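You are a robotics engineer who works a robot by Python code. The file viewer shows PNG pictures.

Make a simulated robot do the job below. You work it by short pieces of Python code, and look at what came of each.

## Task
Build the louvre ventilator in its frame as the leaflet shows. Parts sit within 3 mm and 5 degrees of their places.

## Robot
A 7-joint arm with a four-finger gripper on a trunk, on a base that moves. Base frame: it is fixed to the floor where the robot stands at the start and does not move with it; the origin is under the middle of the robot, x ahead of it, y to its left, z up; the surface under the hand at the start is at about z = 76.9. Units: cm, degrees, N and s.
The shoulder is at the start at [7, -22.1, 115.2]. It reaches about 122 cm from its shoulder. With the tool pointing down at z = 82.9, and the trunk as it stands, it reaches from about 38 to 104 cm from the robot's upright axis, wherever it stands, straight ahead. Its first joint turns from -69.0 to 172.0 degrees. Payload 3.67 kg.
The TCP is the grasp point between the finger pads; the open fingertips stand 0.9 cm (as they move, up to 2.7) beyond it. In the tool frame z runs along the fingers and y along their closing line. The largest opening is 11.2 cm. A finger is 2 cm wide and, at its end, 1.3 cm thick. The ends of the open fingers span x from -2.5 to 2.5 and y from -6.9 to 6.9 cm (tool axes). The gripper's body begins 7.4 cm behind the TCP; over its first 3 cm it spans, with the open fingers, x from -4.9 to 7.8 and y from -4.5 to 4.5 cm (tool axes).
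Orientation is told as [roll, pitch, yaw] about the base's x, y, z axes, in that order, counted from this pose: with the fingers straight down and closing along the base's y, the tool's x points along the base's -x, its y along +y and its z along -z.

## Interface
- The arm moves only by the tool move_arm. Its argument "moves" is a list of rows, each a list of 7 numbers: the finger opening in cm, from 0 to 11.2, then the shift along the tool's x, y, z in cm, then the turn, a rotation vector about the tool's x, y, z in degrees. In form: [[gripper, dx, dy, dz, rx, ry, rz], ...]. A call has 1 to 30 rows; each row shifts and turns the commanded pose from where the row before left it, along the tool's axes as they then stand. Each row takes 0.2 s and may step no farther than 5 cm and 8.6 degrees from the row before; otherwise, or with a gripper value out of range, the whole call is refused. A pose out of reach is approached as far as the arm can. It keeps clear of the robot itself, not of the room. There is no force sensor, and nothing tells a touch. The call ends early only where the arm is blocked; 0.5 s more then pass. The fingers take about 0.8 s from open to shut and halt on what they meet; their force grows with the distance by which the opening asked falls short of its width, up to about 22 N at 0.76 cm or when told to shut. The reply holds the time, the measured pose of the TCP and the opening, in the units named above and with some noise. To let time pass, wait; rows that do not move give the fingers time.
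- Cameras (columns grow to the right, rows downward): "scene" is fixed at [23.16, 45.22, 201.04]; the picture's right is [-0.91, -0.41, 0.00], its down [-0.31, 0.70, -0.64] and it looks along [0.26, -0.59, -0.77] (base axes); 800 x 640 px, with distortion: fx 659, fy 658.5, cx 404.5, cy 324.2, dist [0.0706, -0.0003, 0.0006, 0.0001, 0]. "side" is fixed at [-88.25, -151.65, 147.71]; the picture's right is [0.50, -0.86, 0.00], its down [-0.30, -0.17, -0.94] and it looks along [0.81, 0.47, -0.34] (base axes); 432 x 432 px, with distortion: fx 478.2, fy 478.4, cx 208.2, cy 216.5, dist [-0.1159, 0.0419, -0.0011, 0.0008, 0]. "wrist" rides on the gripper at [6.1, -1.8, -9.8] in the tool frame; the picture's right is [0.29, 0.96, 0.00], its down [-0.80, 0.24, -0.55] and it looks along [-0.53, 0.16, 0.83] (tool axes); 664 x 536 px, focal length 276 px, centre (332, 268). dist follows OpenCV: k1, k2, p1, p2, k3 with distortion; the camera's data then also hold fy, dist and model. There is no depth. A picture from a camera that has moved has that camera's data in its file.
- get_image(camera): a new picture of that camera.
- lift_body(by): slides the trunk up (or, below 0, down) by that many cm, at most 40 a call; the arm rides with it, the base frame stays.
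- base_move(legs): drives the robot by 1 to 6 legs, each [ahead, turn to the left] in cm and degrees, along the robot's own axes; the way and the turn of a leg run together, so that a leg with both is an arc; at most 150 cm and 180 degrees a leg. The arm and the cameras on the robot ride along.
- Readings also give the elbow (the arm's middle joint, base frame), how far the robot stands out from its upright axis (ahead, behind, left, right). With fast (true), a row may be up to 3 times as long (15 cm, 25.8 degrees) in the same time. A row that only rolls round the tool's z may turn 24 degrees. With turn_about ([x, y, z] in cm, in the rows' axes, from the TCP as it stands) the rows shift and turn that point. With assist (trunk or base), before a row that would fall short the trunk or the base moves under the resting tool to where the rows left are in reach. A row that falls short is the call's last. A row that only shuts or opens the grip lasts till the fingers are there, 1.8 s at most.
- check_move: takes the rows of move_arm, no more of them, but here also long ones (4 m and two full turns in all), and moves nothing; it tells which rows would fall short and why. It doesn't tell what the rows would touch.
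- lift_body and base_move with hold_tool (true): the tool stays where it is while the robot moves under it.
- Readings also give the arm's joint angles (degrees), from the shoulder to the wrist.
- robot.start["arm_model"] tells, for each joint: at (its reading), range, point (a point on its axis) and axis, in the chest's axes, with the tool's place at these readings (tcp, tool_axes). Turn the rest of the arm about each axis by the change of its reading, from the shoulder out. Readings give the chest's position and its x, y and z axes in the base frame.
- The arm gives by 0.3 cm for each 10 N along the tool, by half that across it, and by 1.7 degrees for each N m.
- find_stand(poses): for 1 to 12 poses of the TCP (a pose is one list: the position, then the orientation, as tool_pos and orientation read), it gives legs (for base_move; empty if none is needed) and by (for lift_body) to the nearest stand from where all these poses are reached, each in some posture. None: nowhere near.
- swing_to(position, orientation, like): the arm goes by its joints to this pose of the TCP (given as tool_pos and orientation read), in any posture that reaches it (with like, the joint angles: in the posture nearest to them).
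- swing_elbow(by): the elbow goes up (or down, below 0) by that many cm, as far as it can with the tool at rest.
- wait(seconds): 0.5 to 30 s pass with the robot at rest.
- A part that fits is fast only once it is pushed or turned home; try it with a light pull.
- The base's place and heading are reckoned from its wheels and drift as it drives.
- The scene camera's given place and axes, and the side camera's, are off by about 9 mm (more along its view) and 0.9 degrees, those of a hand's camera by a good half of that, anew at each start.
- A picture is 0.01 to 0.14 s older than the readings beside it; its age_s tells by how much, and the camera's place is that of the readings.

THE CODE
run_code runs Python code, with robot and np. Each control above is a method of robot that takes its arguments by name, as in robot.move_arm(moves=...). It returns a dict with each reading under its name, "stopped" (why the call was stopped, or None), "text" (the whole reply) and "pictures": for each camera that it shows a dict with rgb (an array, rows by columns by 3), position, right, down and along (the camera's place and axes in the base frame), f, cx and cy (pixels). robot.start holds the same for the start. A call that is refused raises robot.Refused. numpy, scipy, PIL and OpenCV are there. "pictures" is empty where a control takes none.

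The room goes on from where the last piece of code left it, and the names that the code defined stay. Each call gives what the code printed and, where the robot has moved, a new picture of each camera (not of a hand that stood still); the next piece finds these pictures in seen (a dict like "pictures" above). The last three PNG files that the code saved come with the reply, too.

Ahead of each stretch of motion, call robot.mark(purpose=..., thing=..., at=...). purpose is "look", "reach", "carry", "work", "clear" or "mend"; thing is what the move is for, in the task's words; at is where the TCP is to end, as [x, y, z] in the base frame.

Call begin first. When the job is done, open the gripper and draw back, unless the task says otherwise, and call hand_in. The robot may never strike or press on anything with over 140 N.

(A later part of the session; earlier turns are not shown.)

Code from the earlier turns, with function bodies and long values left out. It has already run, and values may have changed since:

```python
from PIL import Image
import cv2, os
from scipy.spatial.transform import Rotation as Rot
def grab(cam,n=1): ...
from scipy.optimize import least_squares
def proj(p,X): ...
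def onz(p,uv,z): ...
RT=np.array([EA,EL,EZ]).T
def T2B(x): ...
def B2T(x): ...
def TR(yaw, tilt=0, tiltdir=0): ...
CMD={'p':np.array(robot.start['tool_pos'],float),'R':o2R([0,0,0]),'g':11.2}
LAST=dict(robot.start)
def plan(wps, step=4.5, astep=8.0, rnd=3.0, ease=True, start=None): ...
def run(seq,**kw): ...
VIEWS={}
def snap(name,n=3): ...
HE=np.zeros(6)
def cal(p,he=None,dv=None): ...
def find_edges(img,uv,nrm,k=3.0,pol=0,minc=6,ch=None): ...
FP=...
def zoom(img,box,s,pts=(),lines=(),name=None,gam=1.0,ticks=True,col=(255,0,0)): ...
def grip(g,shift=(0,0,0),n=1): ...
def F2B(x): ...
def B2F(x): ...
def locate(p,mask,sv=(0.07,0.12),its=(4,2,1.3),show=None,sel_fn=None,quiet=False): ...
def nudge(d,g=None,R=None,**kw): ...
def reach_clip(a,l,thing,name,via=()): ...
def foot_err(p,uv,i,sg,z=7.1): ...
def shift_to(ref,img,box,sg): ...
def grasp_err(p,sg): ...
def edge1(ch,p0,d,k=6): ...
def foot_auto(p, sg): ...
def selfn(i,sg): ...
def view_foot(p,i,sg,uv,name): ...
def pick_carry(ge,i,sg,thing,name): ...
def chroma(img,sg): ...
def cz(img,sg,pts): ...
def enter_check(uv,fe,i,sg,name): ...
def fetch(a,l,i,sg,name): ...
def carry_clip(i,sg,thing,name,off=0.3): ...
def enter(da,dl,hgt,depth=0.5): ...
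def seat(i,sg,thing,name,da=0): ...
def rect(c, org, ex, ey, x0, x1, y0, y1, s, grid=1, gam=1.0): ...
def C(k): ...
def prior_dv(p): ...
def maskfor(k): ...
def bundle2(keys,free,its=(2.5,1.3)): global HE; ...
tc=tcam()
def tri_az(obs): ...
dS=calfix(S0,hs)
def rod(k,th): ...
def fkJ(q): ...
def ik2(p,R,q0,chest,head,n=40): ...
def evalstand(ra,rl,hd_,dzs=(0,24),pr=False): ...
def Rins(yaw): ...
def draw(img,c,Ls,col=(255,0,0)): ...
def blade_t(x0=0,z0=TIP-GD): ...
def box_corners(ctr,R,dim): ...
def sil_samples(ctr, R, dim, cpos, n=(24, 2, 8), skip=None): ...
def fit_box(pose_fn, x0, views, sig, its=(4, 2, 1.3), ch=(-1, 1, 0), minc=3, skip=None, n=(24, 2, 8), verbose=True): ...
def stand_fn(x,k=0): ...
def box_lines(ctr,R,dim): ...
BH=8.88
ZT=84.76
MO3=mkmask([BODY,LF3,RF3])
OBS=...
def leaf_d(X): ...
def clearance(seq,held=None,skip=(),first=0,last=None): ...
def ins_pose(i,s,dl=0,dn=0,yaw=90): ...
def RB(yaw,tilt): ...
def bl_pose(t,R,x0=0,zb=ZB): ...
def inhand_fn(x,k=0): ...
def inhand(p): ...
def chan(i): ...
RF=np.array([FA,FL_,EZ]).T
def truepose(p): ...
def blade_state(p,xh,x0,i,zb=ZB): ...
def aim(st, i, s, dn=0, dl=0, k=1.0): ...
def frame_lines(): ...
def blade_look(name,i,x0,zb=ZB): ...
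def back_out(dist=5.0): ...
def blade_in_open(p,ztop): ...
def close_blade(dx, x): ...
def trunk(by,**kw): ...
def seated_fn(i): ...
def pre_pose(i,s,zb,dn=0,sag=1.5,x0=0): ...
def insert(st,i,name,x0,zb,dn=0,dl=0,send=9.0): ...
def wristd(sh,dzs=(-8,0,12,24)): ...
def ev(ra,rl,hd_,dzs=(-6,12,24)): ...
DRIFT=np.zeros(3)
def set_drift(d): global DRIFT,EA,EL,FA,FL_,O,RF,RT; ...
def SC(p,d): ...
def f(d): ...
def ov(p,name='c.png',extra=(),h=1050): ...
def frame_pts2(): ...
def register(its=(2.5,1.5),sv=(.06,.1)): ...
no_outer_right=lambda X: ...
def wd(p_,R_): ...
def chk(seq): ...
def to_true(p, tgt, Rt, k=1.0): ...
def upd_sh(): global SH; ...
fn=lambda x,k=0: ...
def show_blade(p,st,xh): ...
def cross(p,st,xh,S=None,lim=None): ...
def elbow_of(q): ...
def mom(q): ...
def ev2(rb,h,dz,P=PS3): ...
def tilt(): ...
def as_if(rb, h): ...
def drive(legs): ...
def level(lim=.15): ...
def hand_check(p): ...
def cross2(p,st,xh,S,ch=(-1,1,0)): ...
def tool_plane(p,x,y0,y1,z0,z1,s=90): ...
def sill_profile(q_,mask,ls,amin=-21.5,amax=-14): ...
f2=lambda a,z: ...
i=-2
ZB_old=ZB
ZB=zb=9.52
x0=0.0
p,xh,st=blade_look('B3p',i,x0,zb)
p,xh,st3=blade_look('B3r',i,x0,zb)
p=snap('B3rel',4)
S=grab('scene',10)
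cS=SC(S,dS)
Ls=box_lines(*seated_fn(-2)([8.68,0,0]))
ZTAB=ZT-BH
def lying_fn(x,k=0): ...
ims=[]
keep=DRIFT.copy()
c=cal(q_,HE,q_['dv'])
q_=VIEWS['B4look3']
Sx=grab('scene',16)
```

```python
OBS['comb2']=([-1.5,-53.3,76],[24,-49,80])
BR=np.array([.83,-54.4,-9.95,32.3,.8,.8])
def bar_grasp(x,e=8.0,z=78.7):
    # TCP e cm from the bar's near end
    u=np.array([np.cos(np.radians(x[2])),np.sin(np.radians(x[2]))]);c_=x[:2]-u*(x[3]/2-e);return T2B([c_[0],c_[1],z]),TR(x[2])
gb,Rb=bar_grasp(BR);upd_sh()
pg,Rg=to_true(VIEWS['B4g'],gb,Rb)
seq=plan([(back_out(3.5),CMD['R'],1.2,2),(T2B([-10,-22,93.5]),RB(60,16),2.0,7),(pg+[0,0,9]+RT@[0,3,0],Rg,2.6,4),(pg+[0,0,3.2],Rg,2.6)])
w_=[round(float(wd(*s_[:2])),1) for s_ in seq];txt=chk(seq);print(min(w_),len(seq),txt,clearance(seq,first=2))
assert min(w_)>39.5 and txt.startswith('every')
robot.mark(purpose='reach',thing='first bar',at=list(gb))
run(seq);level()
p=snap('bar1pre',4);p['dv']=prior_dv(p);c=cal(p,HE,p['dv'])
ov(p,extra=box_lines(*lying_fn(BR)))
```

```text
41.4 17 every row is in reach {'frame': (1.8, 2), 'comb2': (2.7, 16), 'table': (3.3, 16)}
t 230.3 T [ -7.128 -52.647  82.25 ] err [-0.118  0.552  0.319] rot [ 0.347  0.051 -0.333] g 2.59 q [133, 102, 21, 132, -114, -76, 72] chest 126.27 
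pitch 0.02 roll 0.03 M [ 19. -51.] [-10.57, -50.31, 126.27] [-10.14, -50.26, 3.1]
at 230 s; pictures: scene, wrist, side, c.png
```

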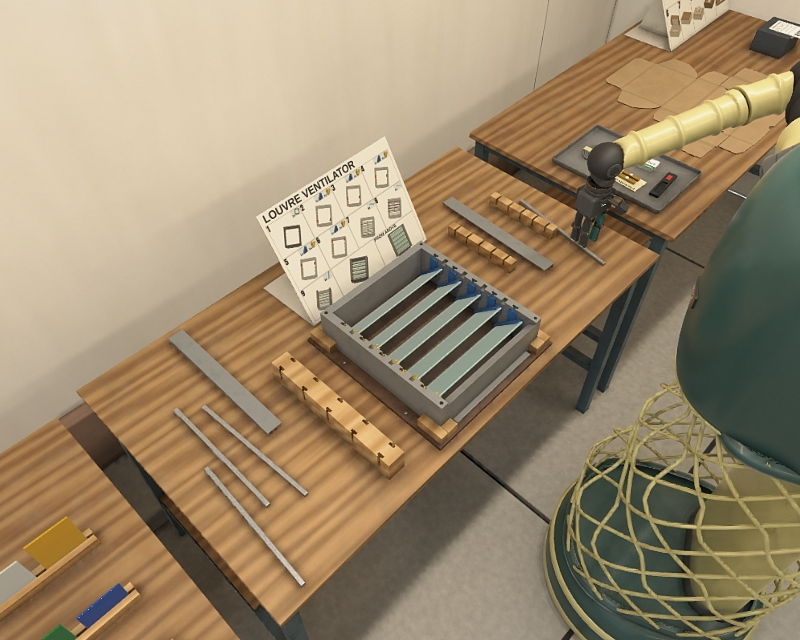

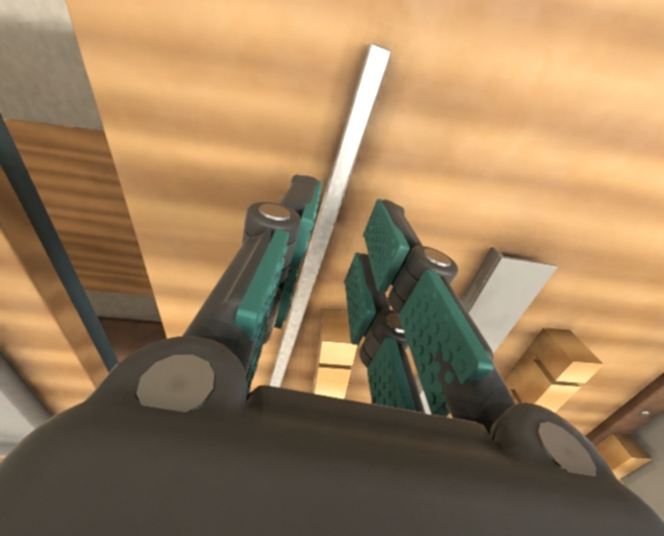

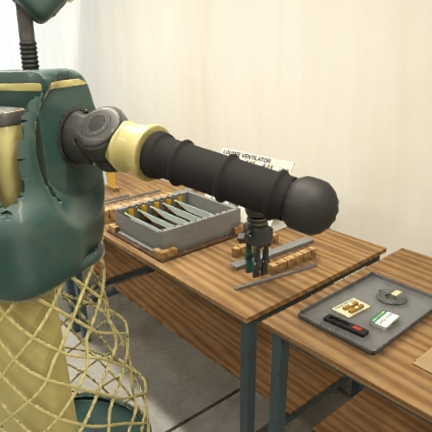

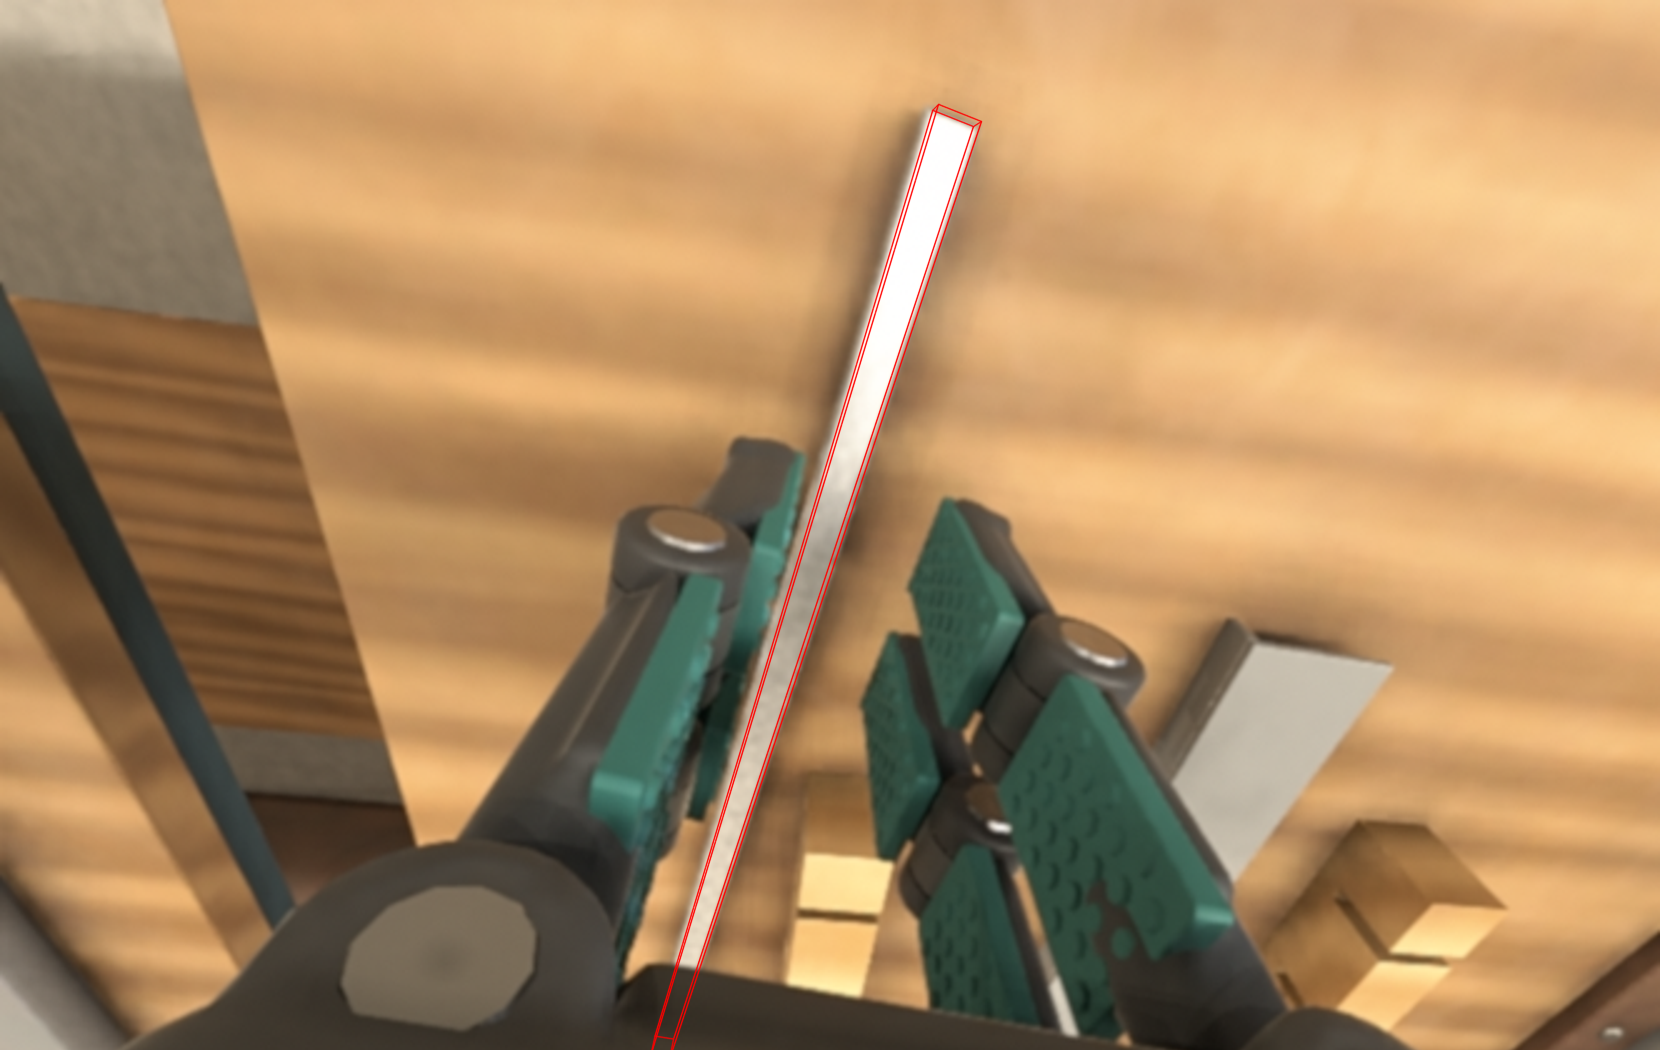

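```python
def fit_edges(edges_fn,x0,views,sig,its=(5,2.5,1.5),ch=(0,0,1),minc=4,verbose=True,sc=.4):
    # edges_fn(x,k)->(X,T,N): points, tangents, and directions toward the bright side
    x=np.array(x0,float);xp=x.copy()
    for kk in its:
        M=[]
        for k,(c,mask,wt) in enumerate(views):
            X,T_,N_=edges_fn(x,k);uv=proj(c,X);t=proj(c,X+T_*.01)-uv;nn=np.c_[-t[:,1],t[:,0]];nn/=np.linalg.norm(nn,axis=1,keepdims=True)
            nn*=np.sign((nn*(proj(c,X+N_*.01)-uv)).sum(1))[:,None];H,W=c['rgb'].shape[:2]
            vis=((X-c['position'])@c['along']>1)&(uv[:,0]>3)&(uv[:,0]<W-4)&(uv[:,1]>3)&(uv[:,1]<H-4)
            if mask is not None: vis[vis]=~mask[uv[vis,1].round().astype(int),uv[vis,0].round().astype(int)]
            sel=np.where(vis)[0]
            if len(sel)==0: M.append((sel,uv[sel],nn[sel]));continue
            off,ok=find_edges(c['rgb'].astype(np.float32),uv[sel],nn[sel],kk,np.ones(len(sel)),minc,ch)
            M.append((sel[ok],(uv[sel]+nn[sel]*off[:,None])[ok],nn[sel][ok]))
        res=lambda x:[((proj(c,edges_fn(x,k)[0][M[k][0]])-M[k][1])*M[k][2]).sum(1) if len(M[k][0]) else np.zeros(0) for k,(c,_,_) in enumerate(views)]
        f=lambda x:np.concatenate([np.sign(e)*np.sqrt(np.log1p((e/sc)**2))*v[2] for e,v in zip(res(x),views)]+[(x-xp)/sig])
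        s=least_squares(f,x,x_scale=.1);x=s.x
    sd=np.sqrt(np.diag(np.linalg.pinv(s.jac.T@s.jac)))
    if verbose: print('fit',x,'sd',sd,[(len(e),round(float(np.median(np.abs(e))),2) if len(e) else 0) for e in res(x)])
    return x,M
def rect_edges(ctr,R,L,W,n=(80,8)):
    u=np.linspace(-.485,.485,n[0])*L;v=np.linspace(-.3,.3,n[1])*W;P_=[];T_=[];N_=[]
    for s_ in (1,-1):
        P_.append(np.c_[u,np.full(n[0],s_*W/2)]);T_+=[[1,0]]*n[0];N_+=[[0,-s_]]*n[0]
        P_.append(np.c_[np.full(n[1],s_*L/2),v]);T_+=[[0,1]]*n[1];N_+=[[-s_,0]]*n[1]
    A=R[:,:2].T;return ctr+np.vstack(P_)@A,np.array(T_)@A,np.array(N_)@A
def top_fn(x,k=0): return rect_edges(T2B([x[0],x[1],ZTAB+x[5]]),RT@rod([0,0,1],np.radians(x[2])),x[3],x[4])
def poly_mask(*polys):
    m=np.zeros((536,664),np.uint8)
    for q in polys: cv2.fillPoly(m,[np.array(q)],1)
    return m>0
BODY=[[0,400],[110,370],[170,330],[245,345],[255,383],[380,400],[500,415],[520,395],[600,420],[664,500],[664,536],[0,536]]
MB26=poly_mask(BODY,[[290,170],[325,176],[322,215],[285,328],[255,385],[175,340],[243,203],[280,195]],[[376,195],[400,200],[460,260],[520,410],[370,405],[342,285],[353,250]])
vs=[(cal(VIEWS[nm],HE,VIEWS[nm]['dv']),mk,w) for nm,mk,w in (('bar1pre',MB26,1),('B3look',MO3,1),('B4pre',MO3,.4),('B4g',MO3,.4))]
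xb,M=fit_edges(top_fn,BR,vs,np.array([.5,.5,1,.5,.2,.1]))
xb1,M=fit_edges(top_fn,xb,vs[:1],np.array([.5,.5,1,.001,.2,.001]))
gb,Rb=bar_grasp(xb1,8.0,78.75);pg,Rg=to_true(p,gb,Rb)
run([(pg+[0,0,2.0],Rg,2.6),(pg+[0,0,.6],Rg,2.6),(pg,Rg,2.6)]);level()
p=snap('bar1g',4);p['dv']=prior_dv(p);t,R=truepose(p);print(B2T(t),Rot.from_matrix(R@Rb.T).as_rotvec(degrees=True)@RT)
xb2,M=fit_edges(top_fn,xb1,[(cal(p,HE,p['dv']),MB26,1)],np.array([.5,.5,1,.001,.2,.001]));print('bar in tool',(T2B([xb2[0],xb2[1],ZTAB+xb2[5]])-t)@R)
ov(p,extra=box_lines(*lying_fn(xb2)))
```

```text
fit [  0.867 -54.471  -9.947  32.187   0.918   0.675] sd [0.008 0.003 0.016 0.015 0.005 0.01 ] [(112, 0.18), (68, 0.05), (59, 1.13), (57, 0.08)]
fit [  0.864 -54.485 -10.061  32.187   0.945   0.675] sd [0.005 0.004 0.025 0.001 0.007 0.001] [(112, 0.17)]
t 231.3 T [ -7.132 -53.096  78.68 ] err [-0.152  0.364  0.285] rot [ 0.166  0.274 -0.371] g 2.59 q [135, 96, 12, 129, -116, -68, 74] chest 126.88 
pitch -0.01 roll 0.03 M [ 20. -52.] [-10.65, -50.33, 126.88] [-10.13, -50.26, 3.1]
[ -7.152 -53.088  78.695] [-0.131  0.178 -0.007]
fit [  0.909 -54.433 -10.066  32.187   0.943   0.675] sd [0.004 0.004 0.031 0.001 0.007 0.001] [(90, 0.18)]
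bar in tool [-8.178  0.091  2.118]
at 231 s; pictures: scene, wrist, side, c.png
```

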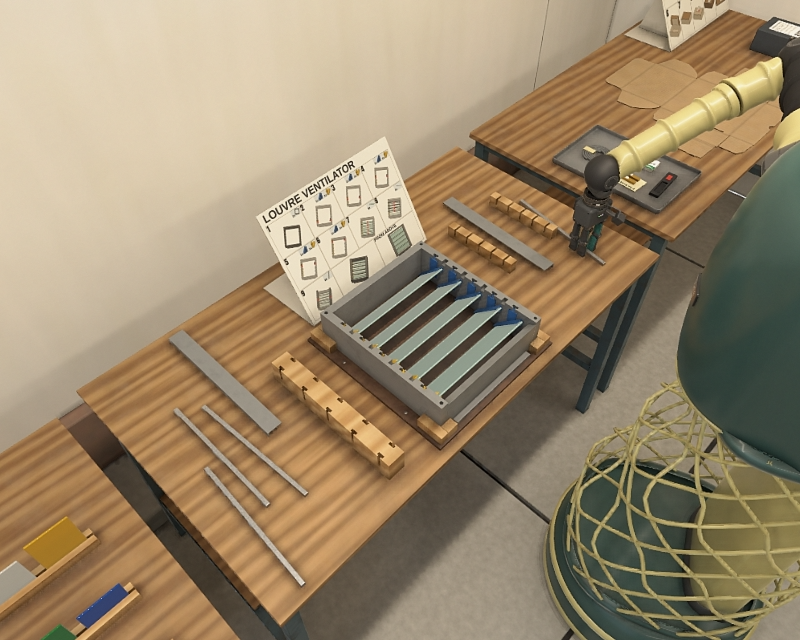

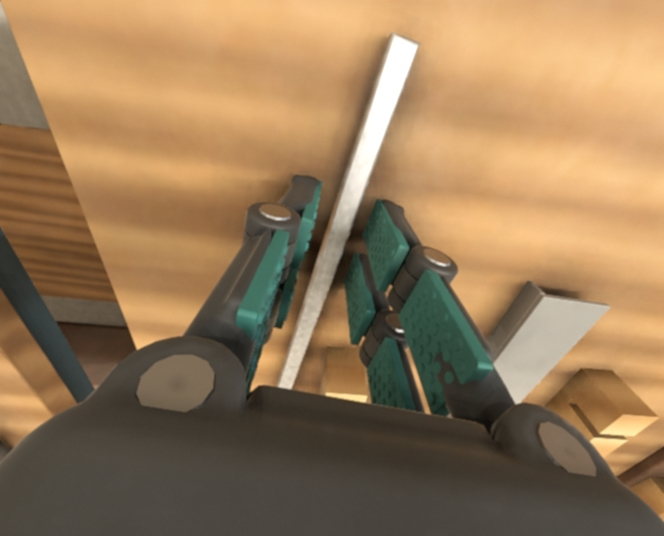

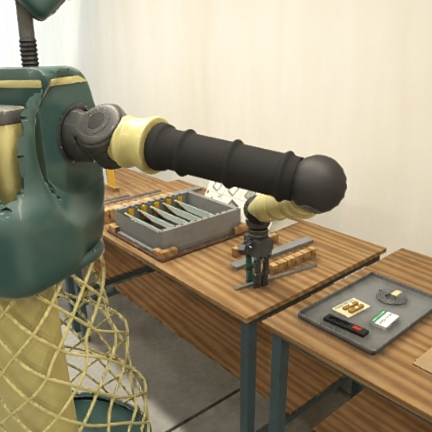

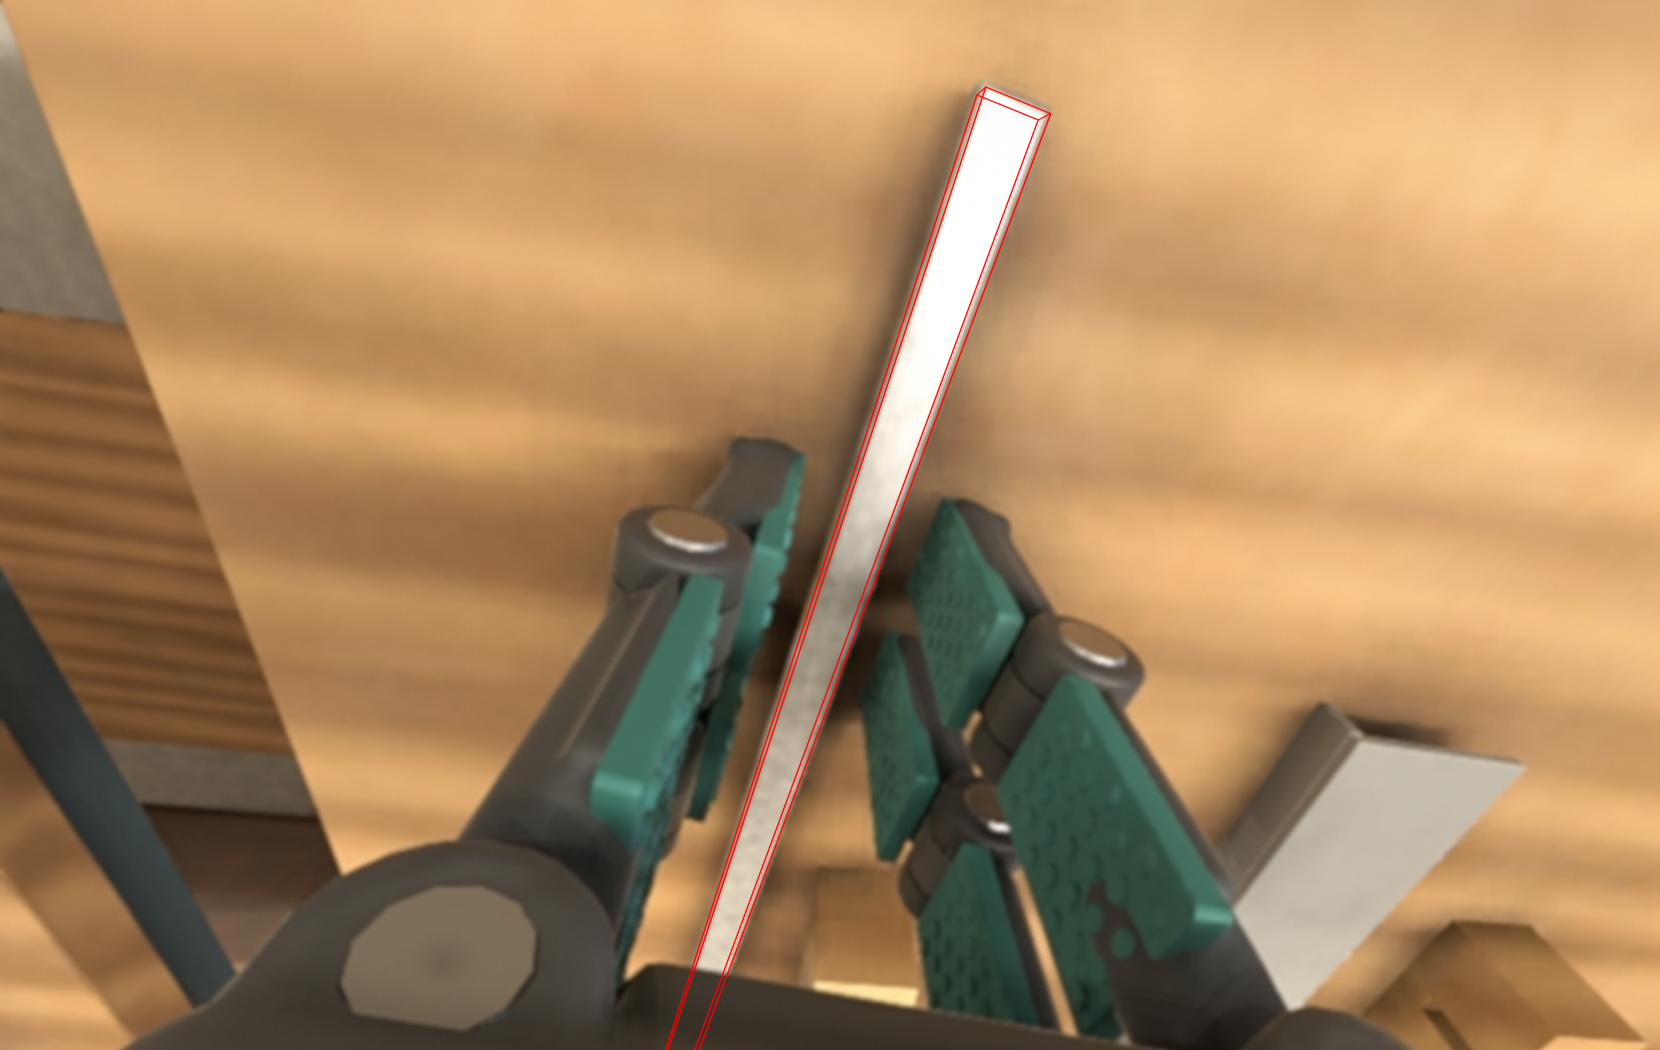

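```python
pn=CMD['p']+CMD['R']@[-.4,.08,.07];run([(pn,CMD['R'],1.7),(pn,CMD['R'],0.)])
pc=snap('bar1c',4);pc['dv']=prior_dv(pc);print(B2T(truepose(pc)[0]))
zoom(pc['rgb'],(250,0,470,400),2.6,name='a.png')
print('opening',LAST['gripper_width'])
```

```text
t 232.2 T [ -6.748 -53.039  78.7  ] err [-0.175  0.41   0.375] rot [ 0.265  0.257 -0.371] g 1.02 q [135, 95, 11, 128, -115, -66, 75] chest 126.88 
[ -6.713 -53.118  78.655]
opening 1.02
at 232 s; pictures: scene, wrist, side, a.png
```

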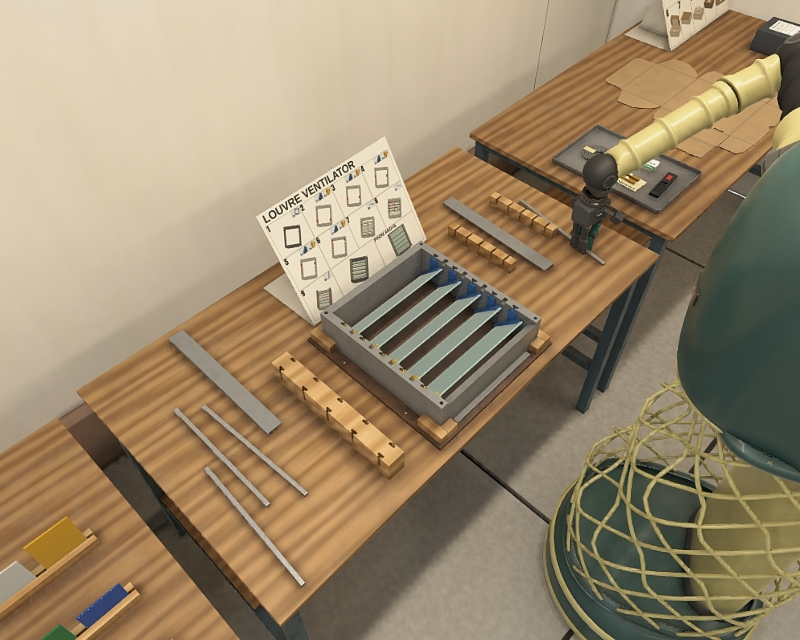

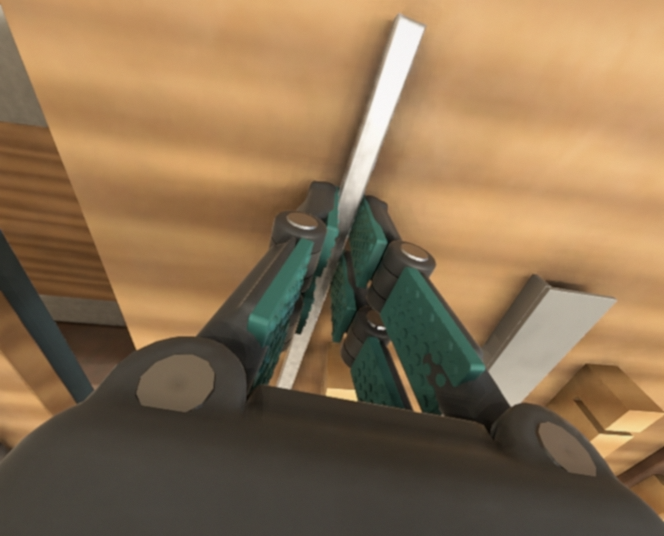

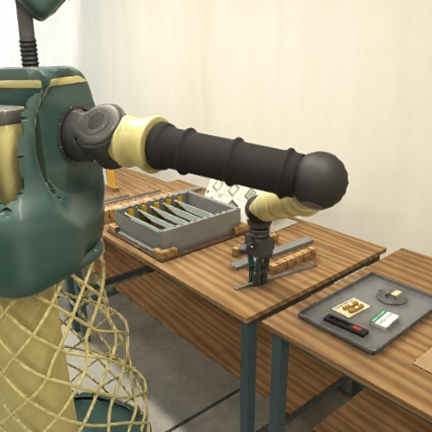

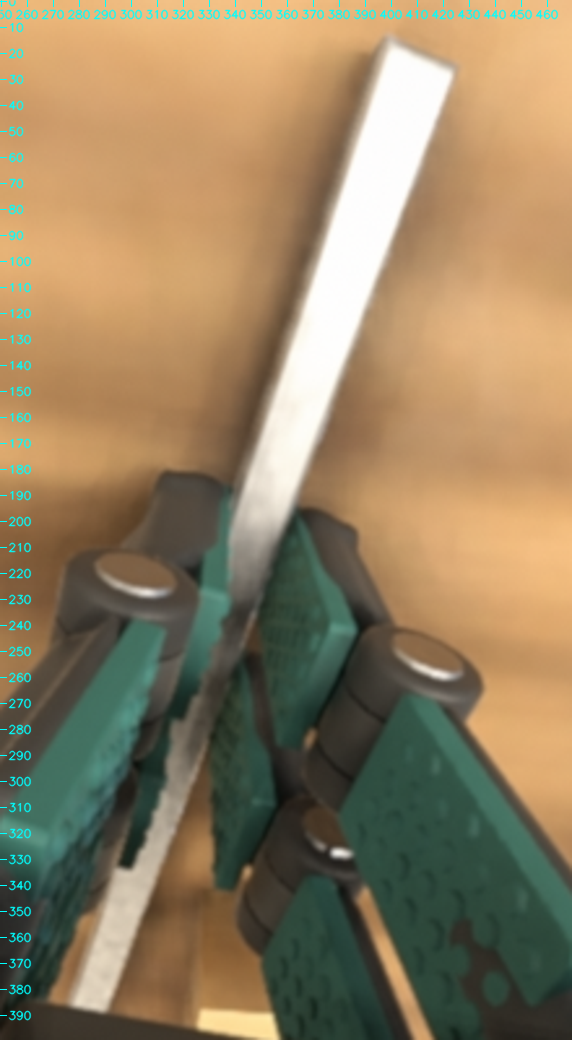

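```python
def strip(c,ctr,R,u0,u1,v0,v1,s=150,su=None):
    su=su or s;us=np.arange(u0,u1,1/su);vs_=np.arange(v0,v1,1/s);U,V=np.meshgrid(us,vs_,indexing='ij')
    uv=proj(c,ctr+np.stack([U,V],-1).reshape(-1,2)@R[:,:2].T).reshape(*U.shape,2).astype(np.float32)
    return cv2.remap(c['rgb'].astype(np.float32),uv[...,0],uv[...,1],cv2.INTER_CUBIC),vs_
np.set_printoptions(linewidth=200)
Rr=RT@rod([0,0,1],np.radians(xb2[2]))
for nm in ('bar1pre','bar1g','bar1c'):
    q_=VIEWS[nm];c=cal(q_,HE,q_['dv'])
    for u0,u1 in ((-15.5,-13),(-12,-11),(-2,1)):
        im,vs_=strip(c,T2B([xb2[0],xb2[1],ZTAB+.8]),Rr,u0,u1,-.8,.81,20);print(nm,u0,np.round(im.mean(0)[:,2]).astype(int))
q_=VIEWS['B3look'];c=cal(q_,HE,q_['dv'])
zoom(q_['rgb'],(555,60,600,100),20,(),[proj(c,l) for l in box_lines(*lying_fn([xb[0],xb[1],xb[2],xb[3],.9,.9]))],name='a.png')
q_=VIEWS['B4g'];c=cal(q_,HE,q_['dv'])
zoom(q_['rgb'],(520,0,590,50),14,(),[proj(c,l) for l in box_lines(*lying_fn([xb[0],xb[1],xb[2],xb[3],.9,.9]))],name='b.png')
q_=VIEWS['B3look3'];c=cal(q_,HE,q_['dv'])
for a_ in (-3.103,3.103):
    im,vs_=strip(c,F2B([a_,-15.7,0]),RF@rod([0,0,1],np.pi/2),-.35,.35,-.8,.81,20);print(a_,np.round(im.mean(0)[:,2]).astype(int))
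print(FP)
```

```text
bar1pre -15.5 [ 77  75  77  90 115 158 216 249 253 254 254 254 254 254 254 254 254 254 254 254 254 253 239 184 126 104 101 100  99 100 101 102 103]
bar1pre -12 [ 59  57  62  77 103 142 190 225 233 232 233 235 237 239 241 243 245 246 247 247 246 239 209 159 114  87  77  77  78  79  79  80  81]
bar1pre -2 [ 65  74  91 113 134 150 164 175 181 182 182 181 180 180 180 180 180 181 181 181 181 178 166 142 109  78  58  51  51  53  55  56  57]
bar1g -15.5 [ 69  65  64  72  92 119 160 222 249 251 253 254 254 254 254 254 254 254 254 254 254 254 252 224 154 110  99  97  96  97  97  98 100]
bar1g -12 [ 55  52  52  66  87 109 142 188 215 219 220 224 227 228 230 233 236 239 240 240 239 238 226 187 137  97  77  74  74  75  75  76  76]
bar1g -2 [ 66  65  68  77  91 108 131 157 176 183 183 182 181 180 180 181 181 182 182 182 182 182 182 174 153 117  80  57  51  52  54  55  56]
bar1c -15.5 [ 75  71  68  69  79 101 131 184 241 252 252 253 253 253 253 253 253 253 253 253 253 253 253 250 210 142 109 101  99  99 100 100 101]
bar1c -12 [ 57  54  50  53  68  86 112 160 208 224 224 227 232 233 234 236 238 241 244 244 244 244 242 221 175 130  92  76  74  75  76  76  77]
bar1c -2 [ 61  62  67  76  89 101 112 124 134 140 141 141 145 153 164 171 173 173 173 173 173 173 173 168 151 119  81  55  48  48  50  51  52]
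-3.103 [178 179 181 180 173 155 128 101  85  81  82  82  82  81  82  89  99 107 112 113 113 113 112 112 112 119 133 152 167 175 177 176 176]
3.103 [184 186 186 183 169 151 126 107  94  91  89  90  90  89  89  87  86  84  83  85  92 100 109 114 119 128 141 158 171 180 182 182 182]
{'a0': np.float64(0.3813742294398569), 'l0': np.float64(-0.30018720150027584), 'z0': np.float64(85.8922566446621), 'yaw': np.float64(0.2842704417042571), 'w': np.float64(14.969247328185833), 'jw': np.float64(2.040658071249219), 'pitch': np.float64(6.205814096658282), 'hw': np.float64(1.4645430281960878), 'hd': np.float64(0.5785389134633016), 'lip': 0.32, 'nw': 0.65, 'bw': np.float64(1.0455674220209688), 'bd': np.float64(1.3024032498127738), 'ha': np.float64(17.822667592401437), 'hl': np.float64(1.0188611272558554), 'hr': np.float64(0.40117509278166974), 'end': 18.9, 'ra': 16.85}
at 232 s; pictures: a.png, b.png
```

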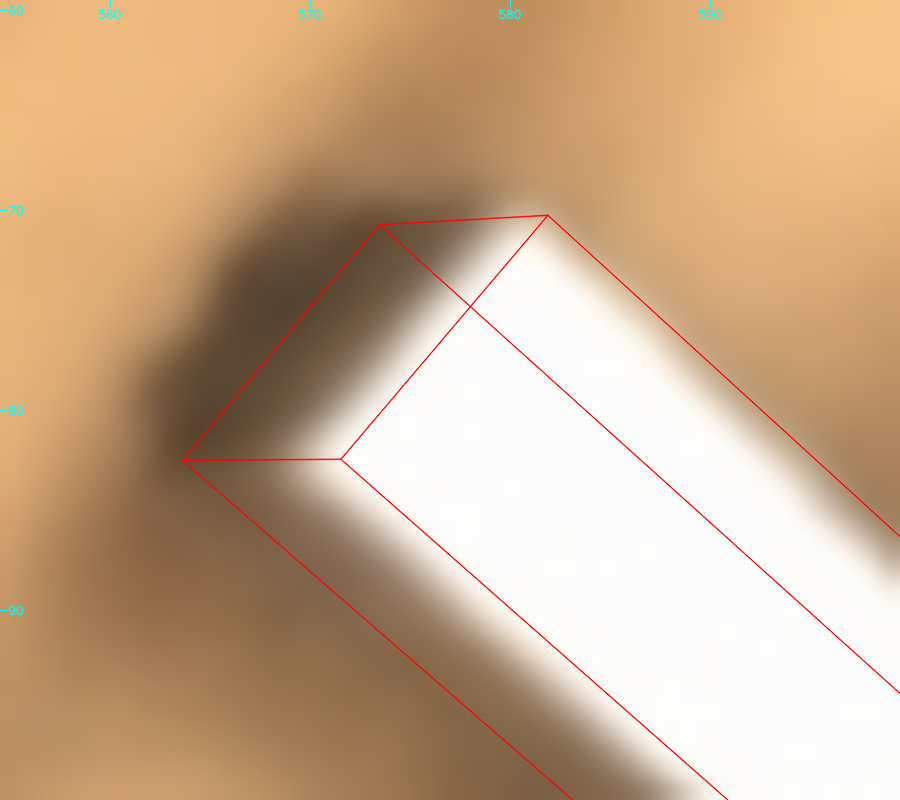

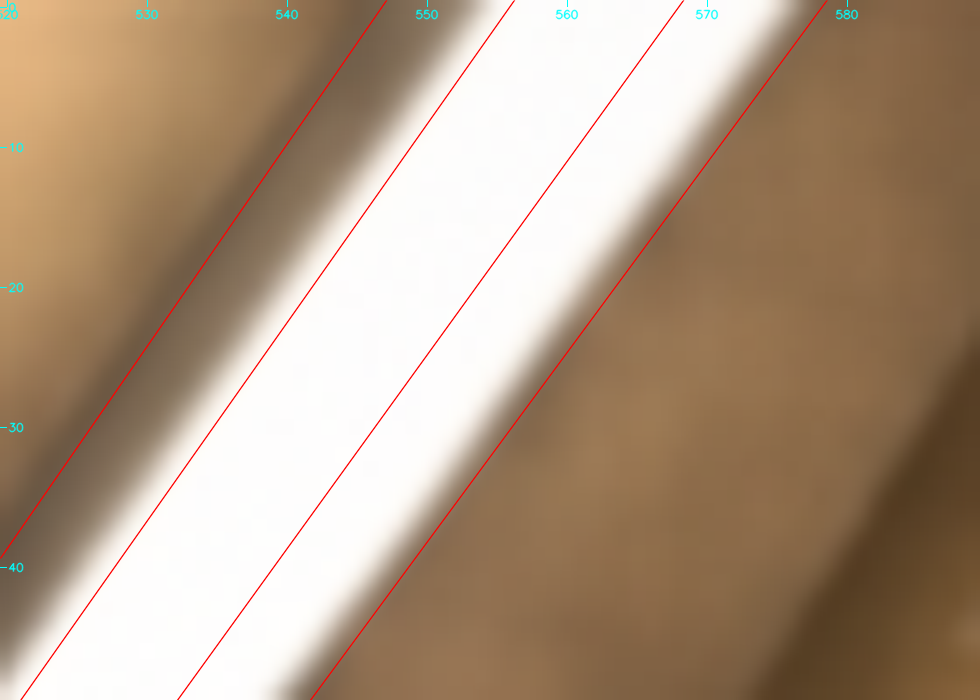

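```python
BW,BHt,BLn=.93,.9,32.2
MBC=poly_mask(BODY,[[305,176],[338,176],[345,190],[372,192],[392,205],[440,260],[520,410],[370,405],[322,350],[300,342],[290,335],[255,385],[185,335],[268,208],[298,205]])
def bar_tool_fn(x,k=0):
    # x: near end's x, y at the TCP, yaw, top z at the TCP, pitch, width
    R=Rot.from_euler('zy',[x[2],x[4]],degrees=True).as_matrix();return rect_edges(np.array([0,x[1],x[3]])+R@[x[0]-BLn/2,0,0],R,BLn,x[5],(130,10))
def bar_inhand(p,zt,pitch=0,sp=.001,mask=MBC):
    c=dict(tc);c['rgb']=p['rgb'];return fit_edges(bar_tool_fn,[8.3,0,0,zt,pitch,.92],[(c,mask,1)],np.array([.6,.3,1,.001,sp,.1]),its=(12,4,2))[0]
zt=float((truepose(pc)[0][2]+78.695-.07)/2-ZTAB-BHt);xh0=bar_inhand(pc,zt)
def bar_pose(an,h,xh,roll=0):
    # true TCP pose that puts the bar's underside h above the jamb top, over the notch pair at an
    Rb_=TR(90+FP['yaw']);R=Rb_@Rot.from_euler('zy',[xh[2],xh[4]],degrees=True).as_matrix().T
    return F2B([an,0,h+BHt])-Rb_@[xh[0]-BLn/2,0,0]-R@[0,xh[1],xh[3]],R
an=-1.5*FP['pitch'];pq,RQ=bar_pose(an,.8,xh0);pq,RQ=to_true(VIEWS['B3look3'],pq,RQ)
BARP=np.array([[x_,0,2.8] for x_ in np.linspace(-24,8.4,14)])
upd_sh()
seq=plan([(CMD['p']+[0,0,7],CMD['R'],0,3),(T2B([-6.5,-44,91.5]),TR(12),0,5),(T2B([-7.5,-22,91.5]),TR(72),0,6),(pq+[0,0,1.2],RQ,0,1),(pq,RQ,0)])
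w_=[round(float(wd(*s_[:2])),1) for s_ in seq];txt=chk(seq);print(min(w_),len(seq),txt,clearance(seq,BARP,first=2,last=-2))
assert min(w_)>39.5 and txt.startswith('every')
robot.mark(purpose='carry',thing='first bar',at=list(pq-[0,0,1.7]))
run(seq);level()
p=snap('bar1p',5);p['dv']=prior_dv(p);xh=bar_inhand(p,zt);ov(p)
```

```text
fit [ 8.319  0.003 -0.028  1.86  -0.     0.867] sd [0.003 0.003 0.03  0.001 0.001 0.005] [(91, 0.28)]
44.2 16 every row is in reach {'frame': (1.9, 13), 'comb2': (5.0, 2)}
t 236.7 T [-8.677 -7.756 89.53 ] err [0.155 0.341 0.496] rot [ 0.258  0.074 -0.306] g 1.02 q [110, 27, 46, 121, -91, -52, 21] chest 127.23 
pitch 0.02 roll 0.03 M [ 44. -23.] [-10.46, -50.35, 127.23] [-10.13, -50.26, 3.1]
fit [ 8.334  0.009  0.074  1.86  -0.     0.809] sd [0.003 0.003 0.027 0.001 0.001 0.006] [(92, 0.22)]
at 237 s; pictures: scene, wrist, side, c.png
```

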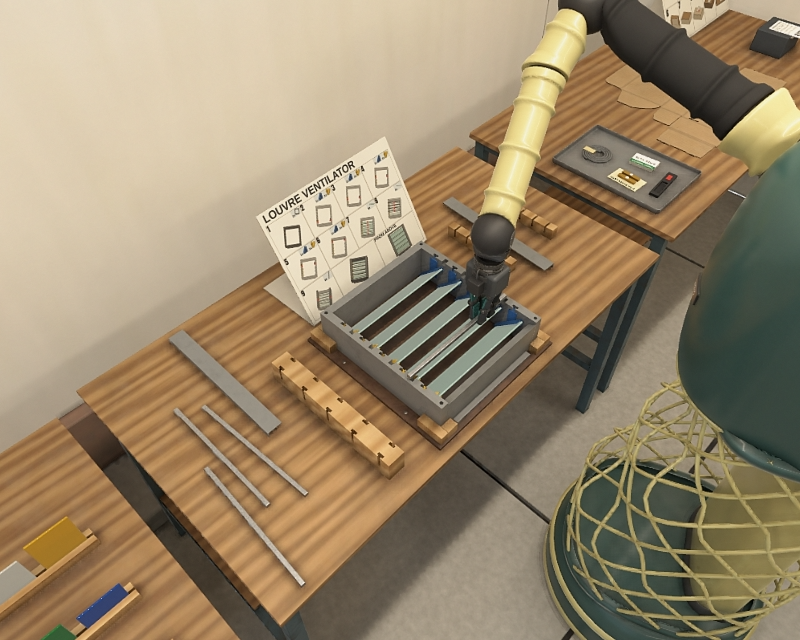

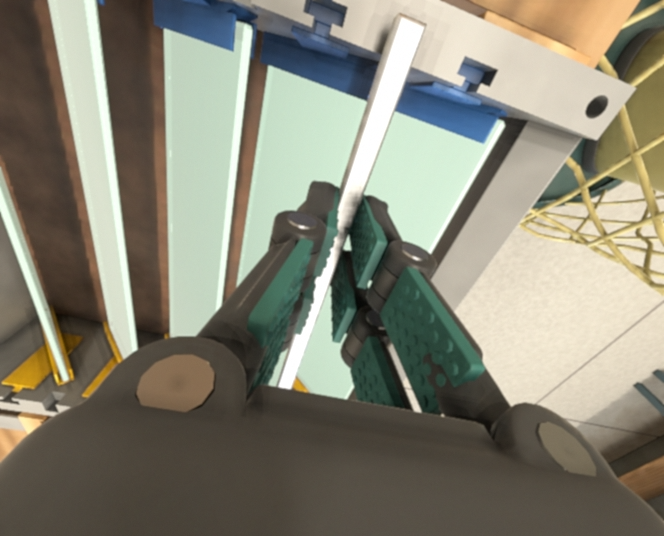

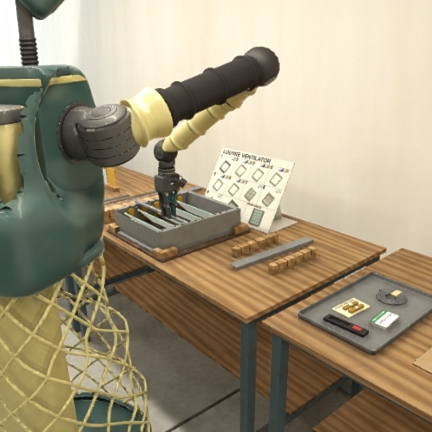

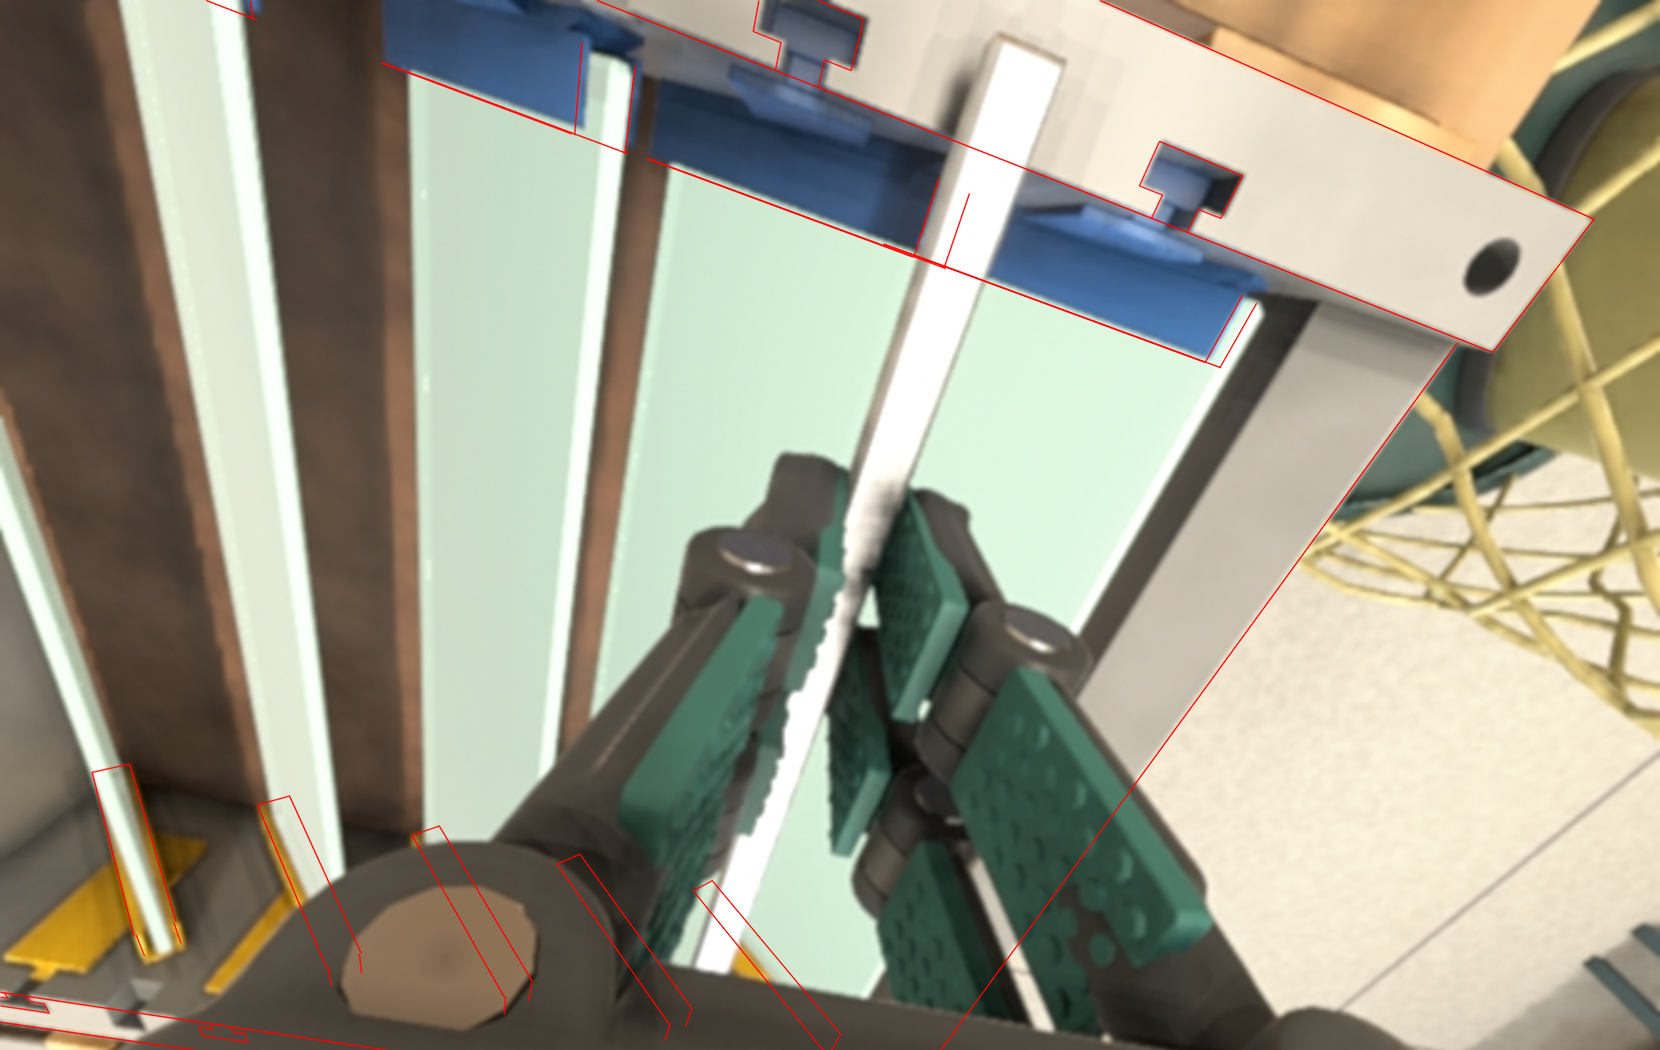

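```python
MBB=MBC|poly_mask([[392,5],[432,12],[372,200],[300,395],[268,395],[334,185]])
def notch_lines():
    return [F2B(np.array([(a-FP['bw']/2,sg*FP['w'],0),(a-FP['bw']/2,sg*(FP['w']+FP['bd']),0),(a+FP['bw']/2,sg*(FP['w']+FP['bd']),0),(a+FP['bw']/2,sg*FP['w'],0)])) for a in np.array([-1.5,-.5,.5,1.5])*FP['pitch'] for sg in (1,-1)]
def bar_box(p,xh):
    t,R=truepose(p);Rh=Rot.from_euler('zy',[xh[2],xh[4]],degrees=True).as_matrix()
    return t+R@(np.array([0,xh[1],xh[3]])+Rh@[xh[0]-BLn/2,0,BHt/2]),R@Rh,np.array([BLn,BW,BHt])
def bar_state(p,xh,an):
    c_,R,_=bar_box(p,xh);E=[B2F(c_+R@[e*BLn/2,0,BHt/2]) for e in (1,-1)]
    print('  right end da %.2f l %.2f under %.2f | left end da %.2f l %.2f under %.2f | roll %.2f'%(E[0][0]-an,E[0][1],E[0][2],E[1][0]-an,E[1][1],E[1][2],np.degrees(R[2,1])));return E
def show_bar(p,xh,an):
    Ls=box_lines(*bar_box(p,xh));c=cal(p,HE,p['dv'])
    a_=zoom(p['rgb'],(350,0,470,100),7,(),[proj(c,l) for l in Ls+notch_lines()],ticks=False);b_=zoom(p['rgb'],(350,0,470,100),7,gam=2.0)
    Image.fromarray(np.hstack([a_,b_])).save('a.png')
    S=grab('scene',12);cS=SC(S,dS);u=proj(cS,F2B([an,15.5,0]))[0];bx=(u[0]-16,u[1]-22,u[0]+26,u[1]+13)
    Image.fromarray(np.hstack([zoom(S['rgb'],bx,20,(),[proj(cS,l) for l in Ls+notch_lines()],ticks=False),zoom(S['rgb'],bx,20)])).save('b.png');return S
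pd=p['dv'].copy();bar_state(p,xh,an)
t_,R_=locate(p,MBB,its=(3,2,1.3));print(pd);bar_state(p,xh,an)
for j in (1,0,-1,-2): print(j,end=' ');fit_box(lambda x,k=0:(lambda c_,R,d:(c_,rod([0,0,1],np.radians(x[2]))@R,d))(*seated_fn(j)([x[0],0,x[1]])),[8.68,0,0],[(cal(p,HE,p['dv']),MBB,1)],np.array([.15,.15,.5]),its=(3,1.5),n=(60,2,2))
S=show_bar(p,xh,an)
```

```text
right end da 0.19 l -15.87 under 0.79 | left end da 0.29 l 16.33 under 0.75 | roll 0.02
locate n 55 med 0.11 dv [-0.02   0.104  0.047 -0.018 -0.036  0.149] true-cmd [0.218 0.263 0.471] [ 0.105  0.099 -0.159]
[-0.067  0.059 -0.024  0.05  -0.04   0.029]
  right end da 0.26 l -15.83 under 0.87 | left end da 0.29 l 16.37 under 0.79 | roll 0.02
1 fit [7.936 0.092 0.099] sd [0.053 0.009 0.027] [(104, 0.14)]
0 fit [8.298 0.106 0.032] sd [0.029 0.012 0.033] [(81, 0.11)]
-1 fit [ 8.662 -0.027  0.057] sd [0.125 0.084 0.076] [(30, 0.06)]
-2 fit [8.795 0.034 0.19 ] sd [0.044 0.144 0.067] [(19, 0.07)]
at 237 s; pictures: a.png, b.png
```

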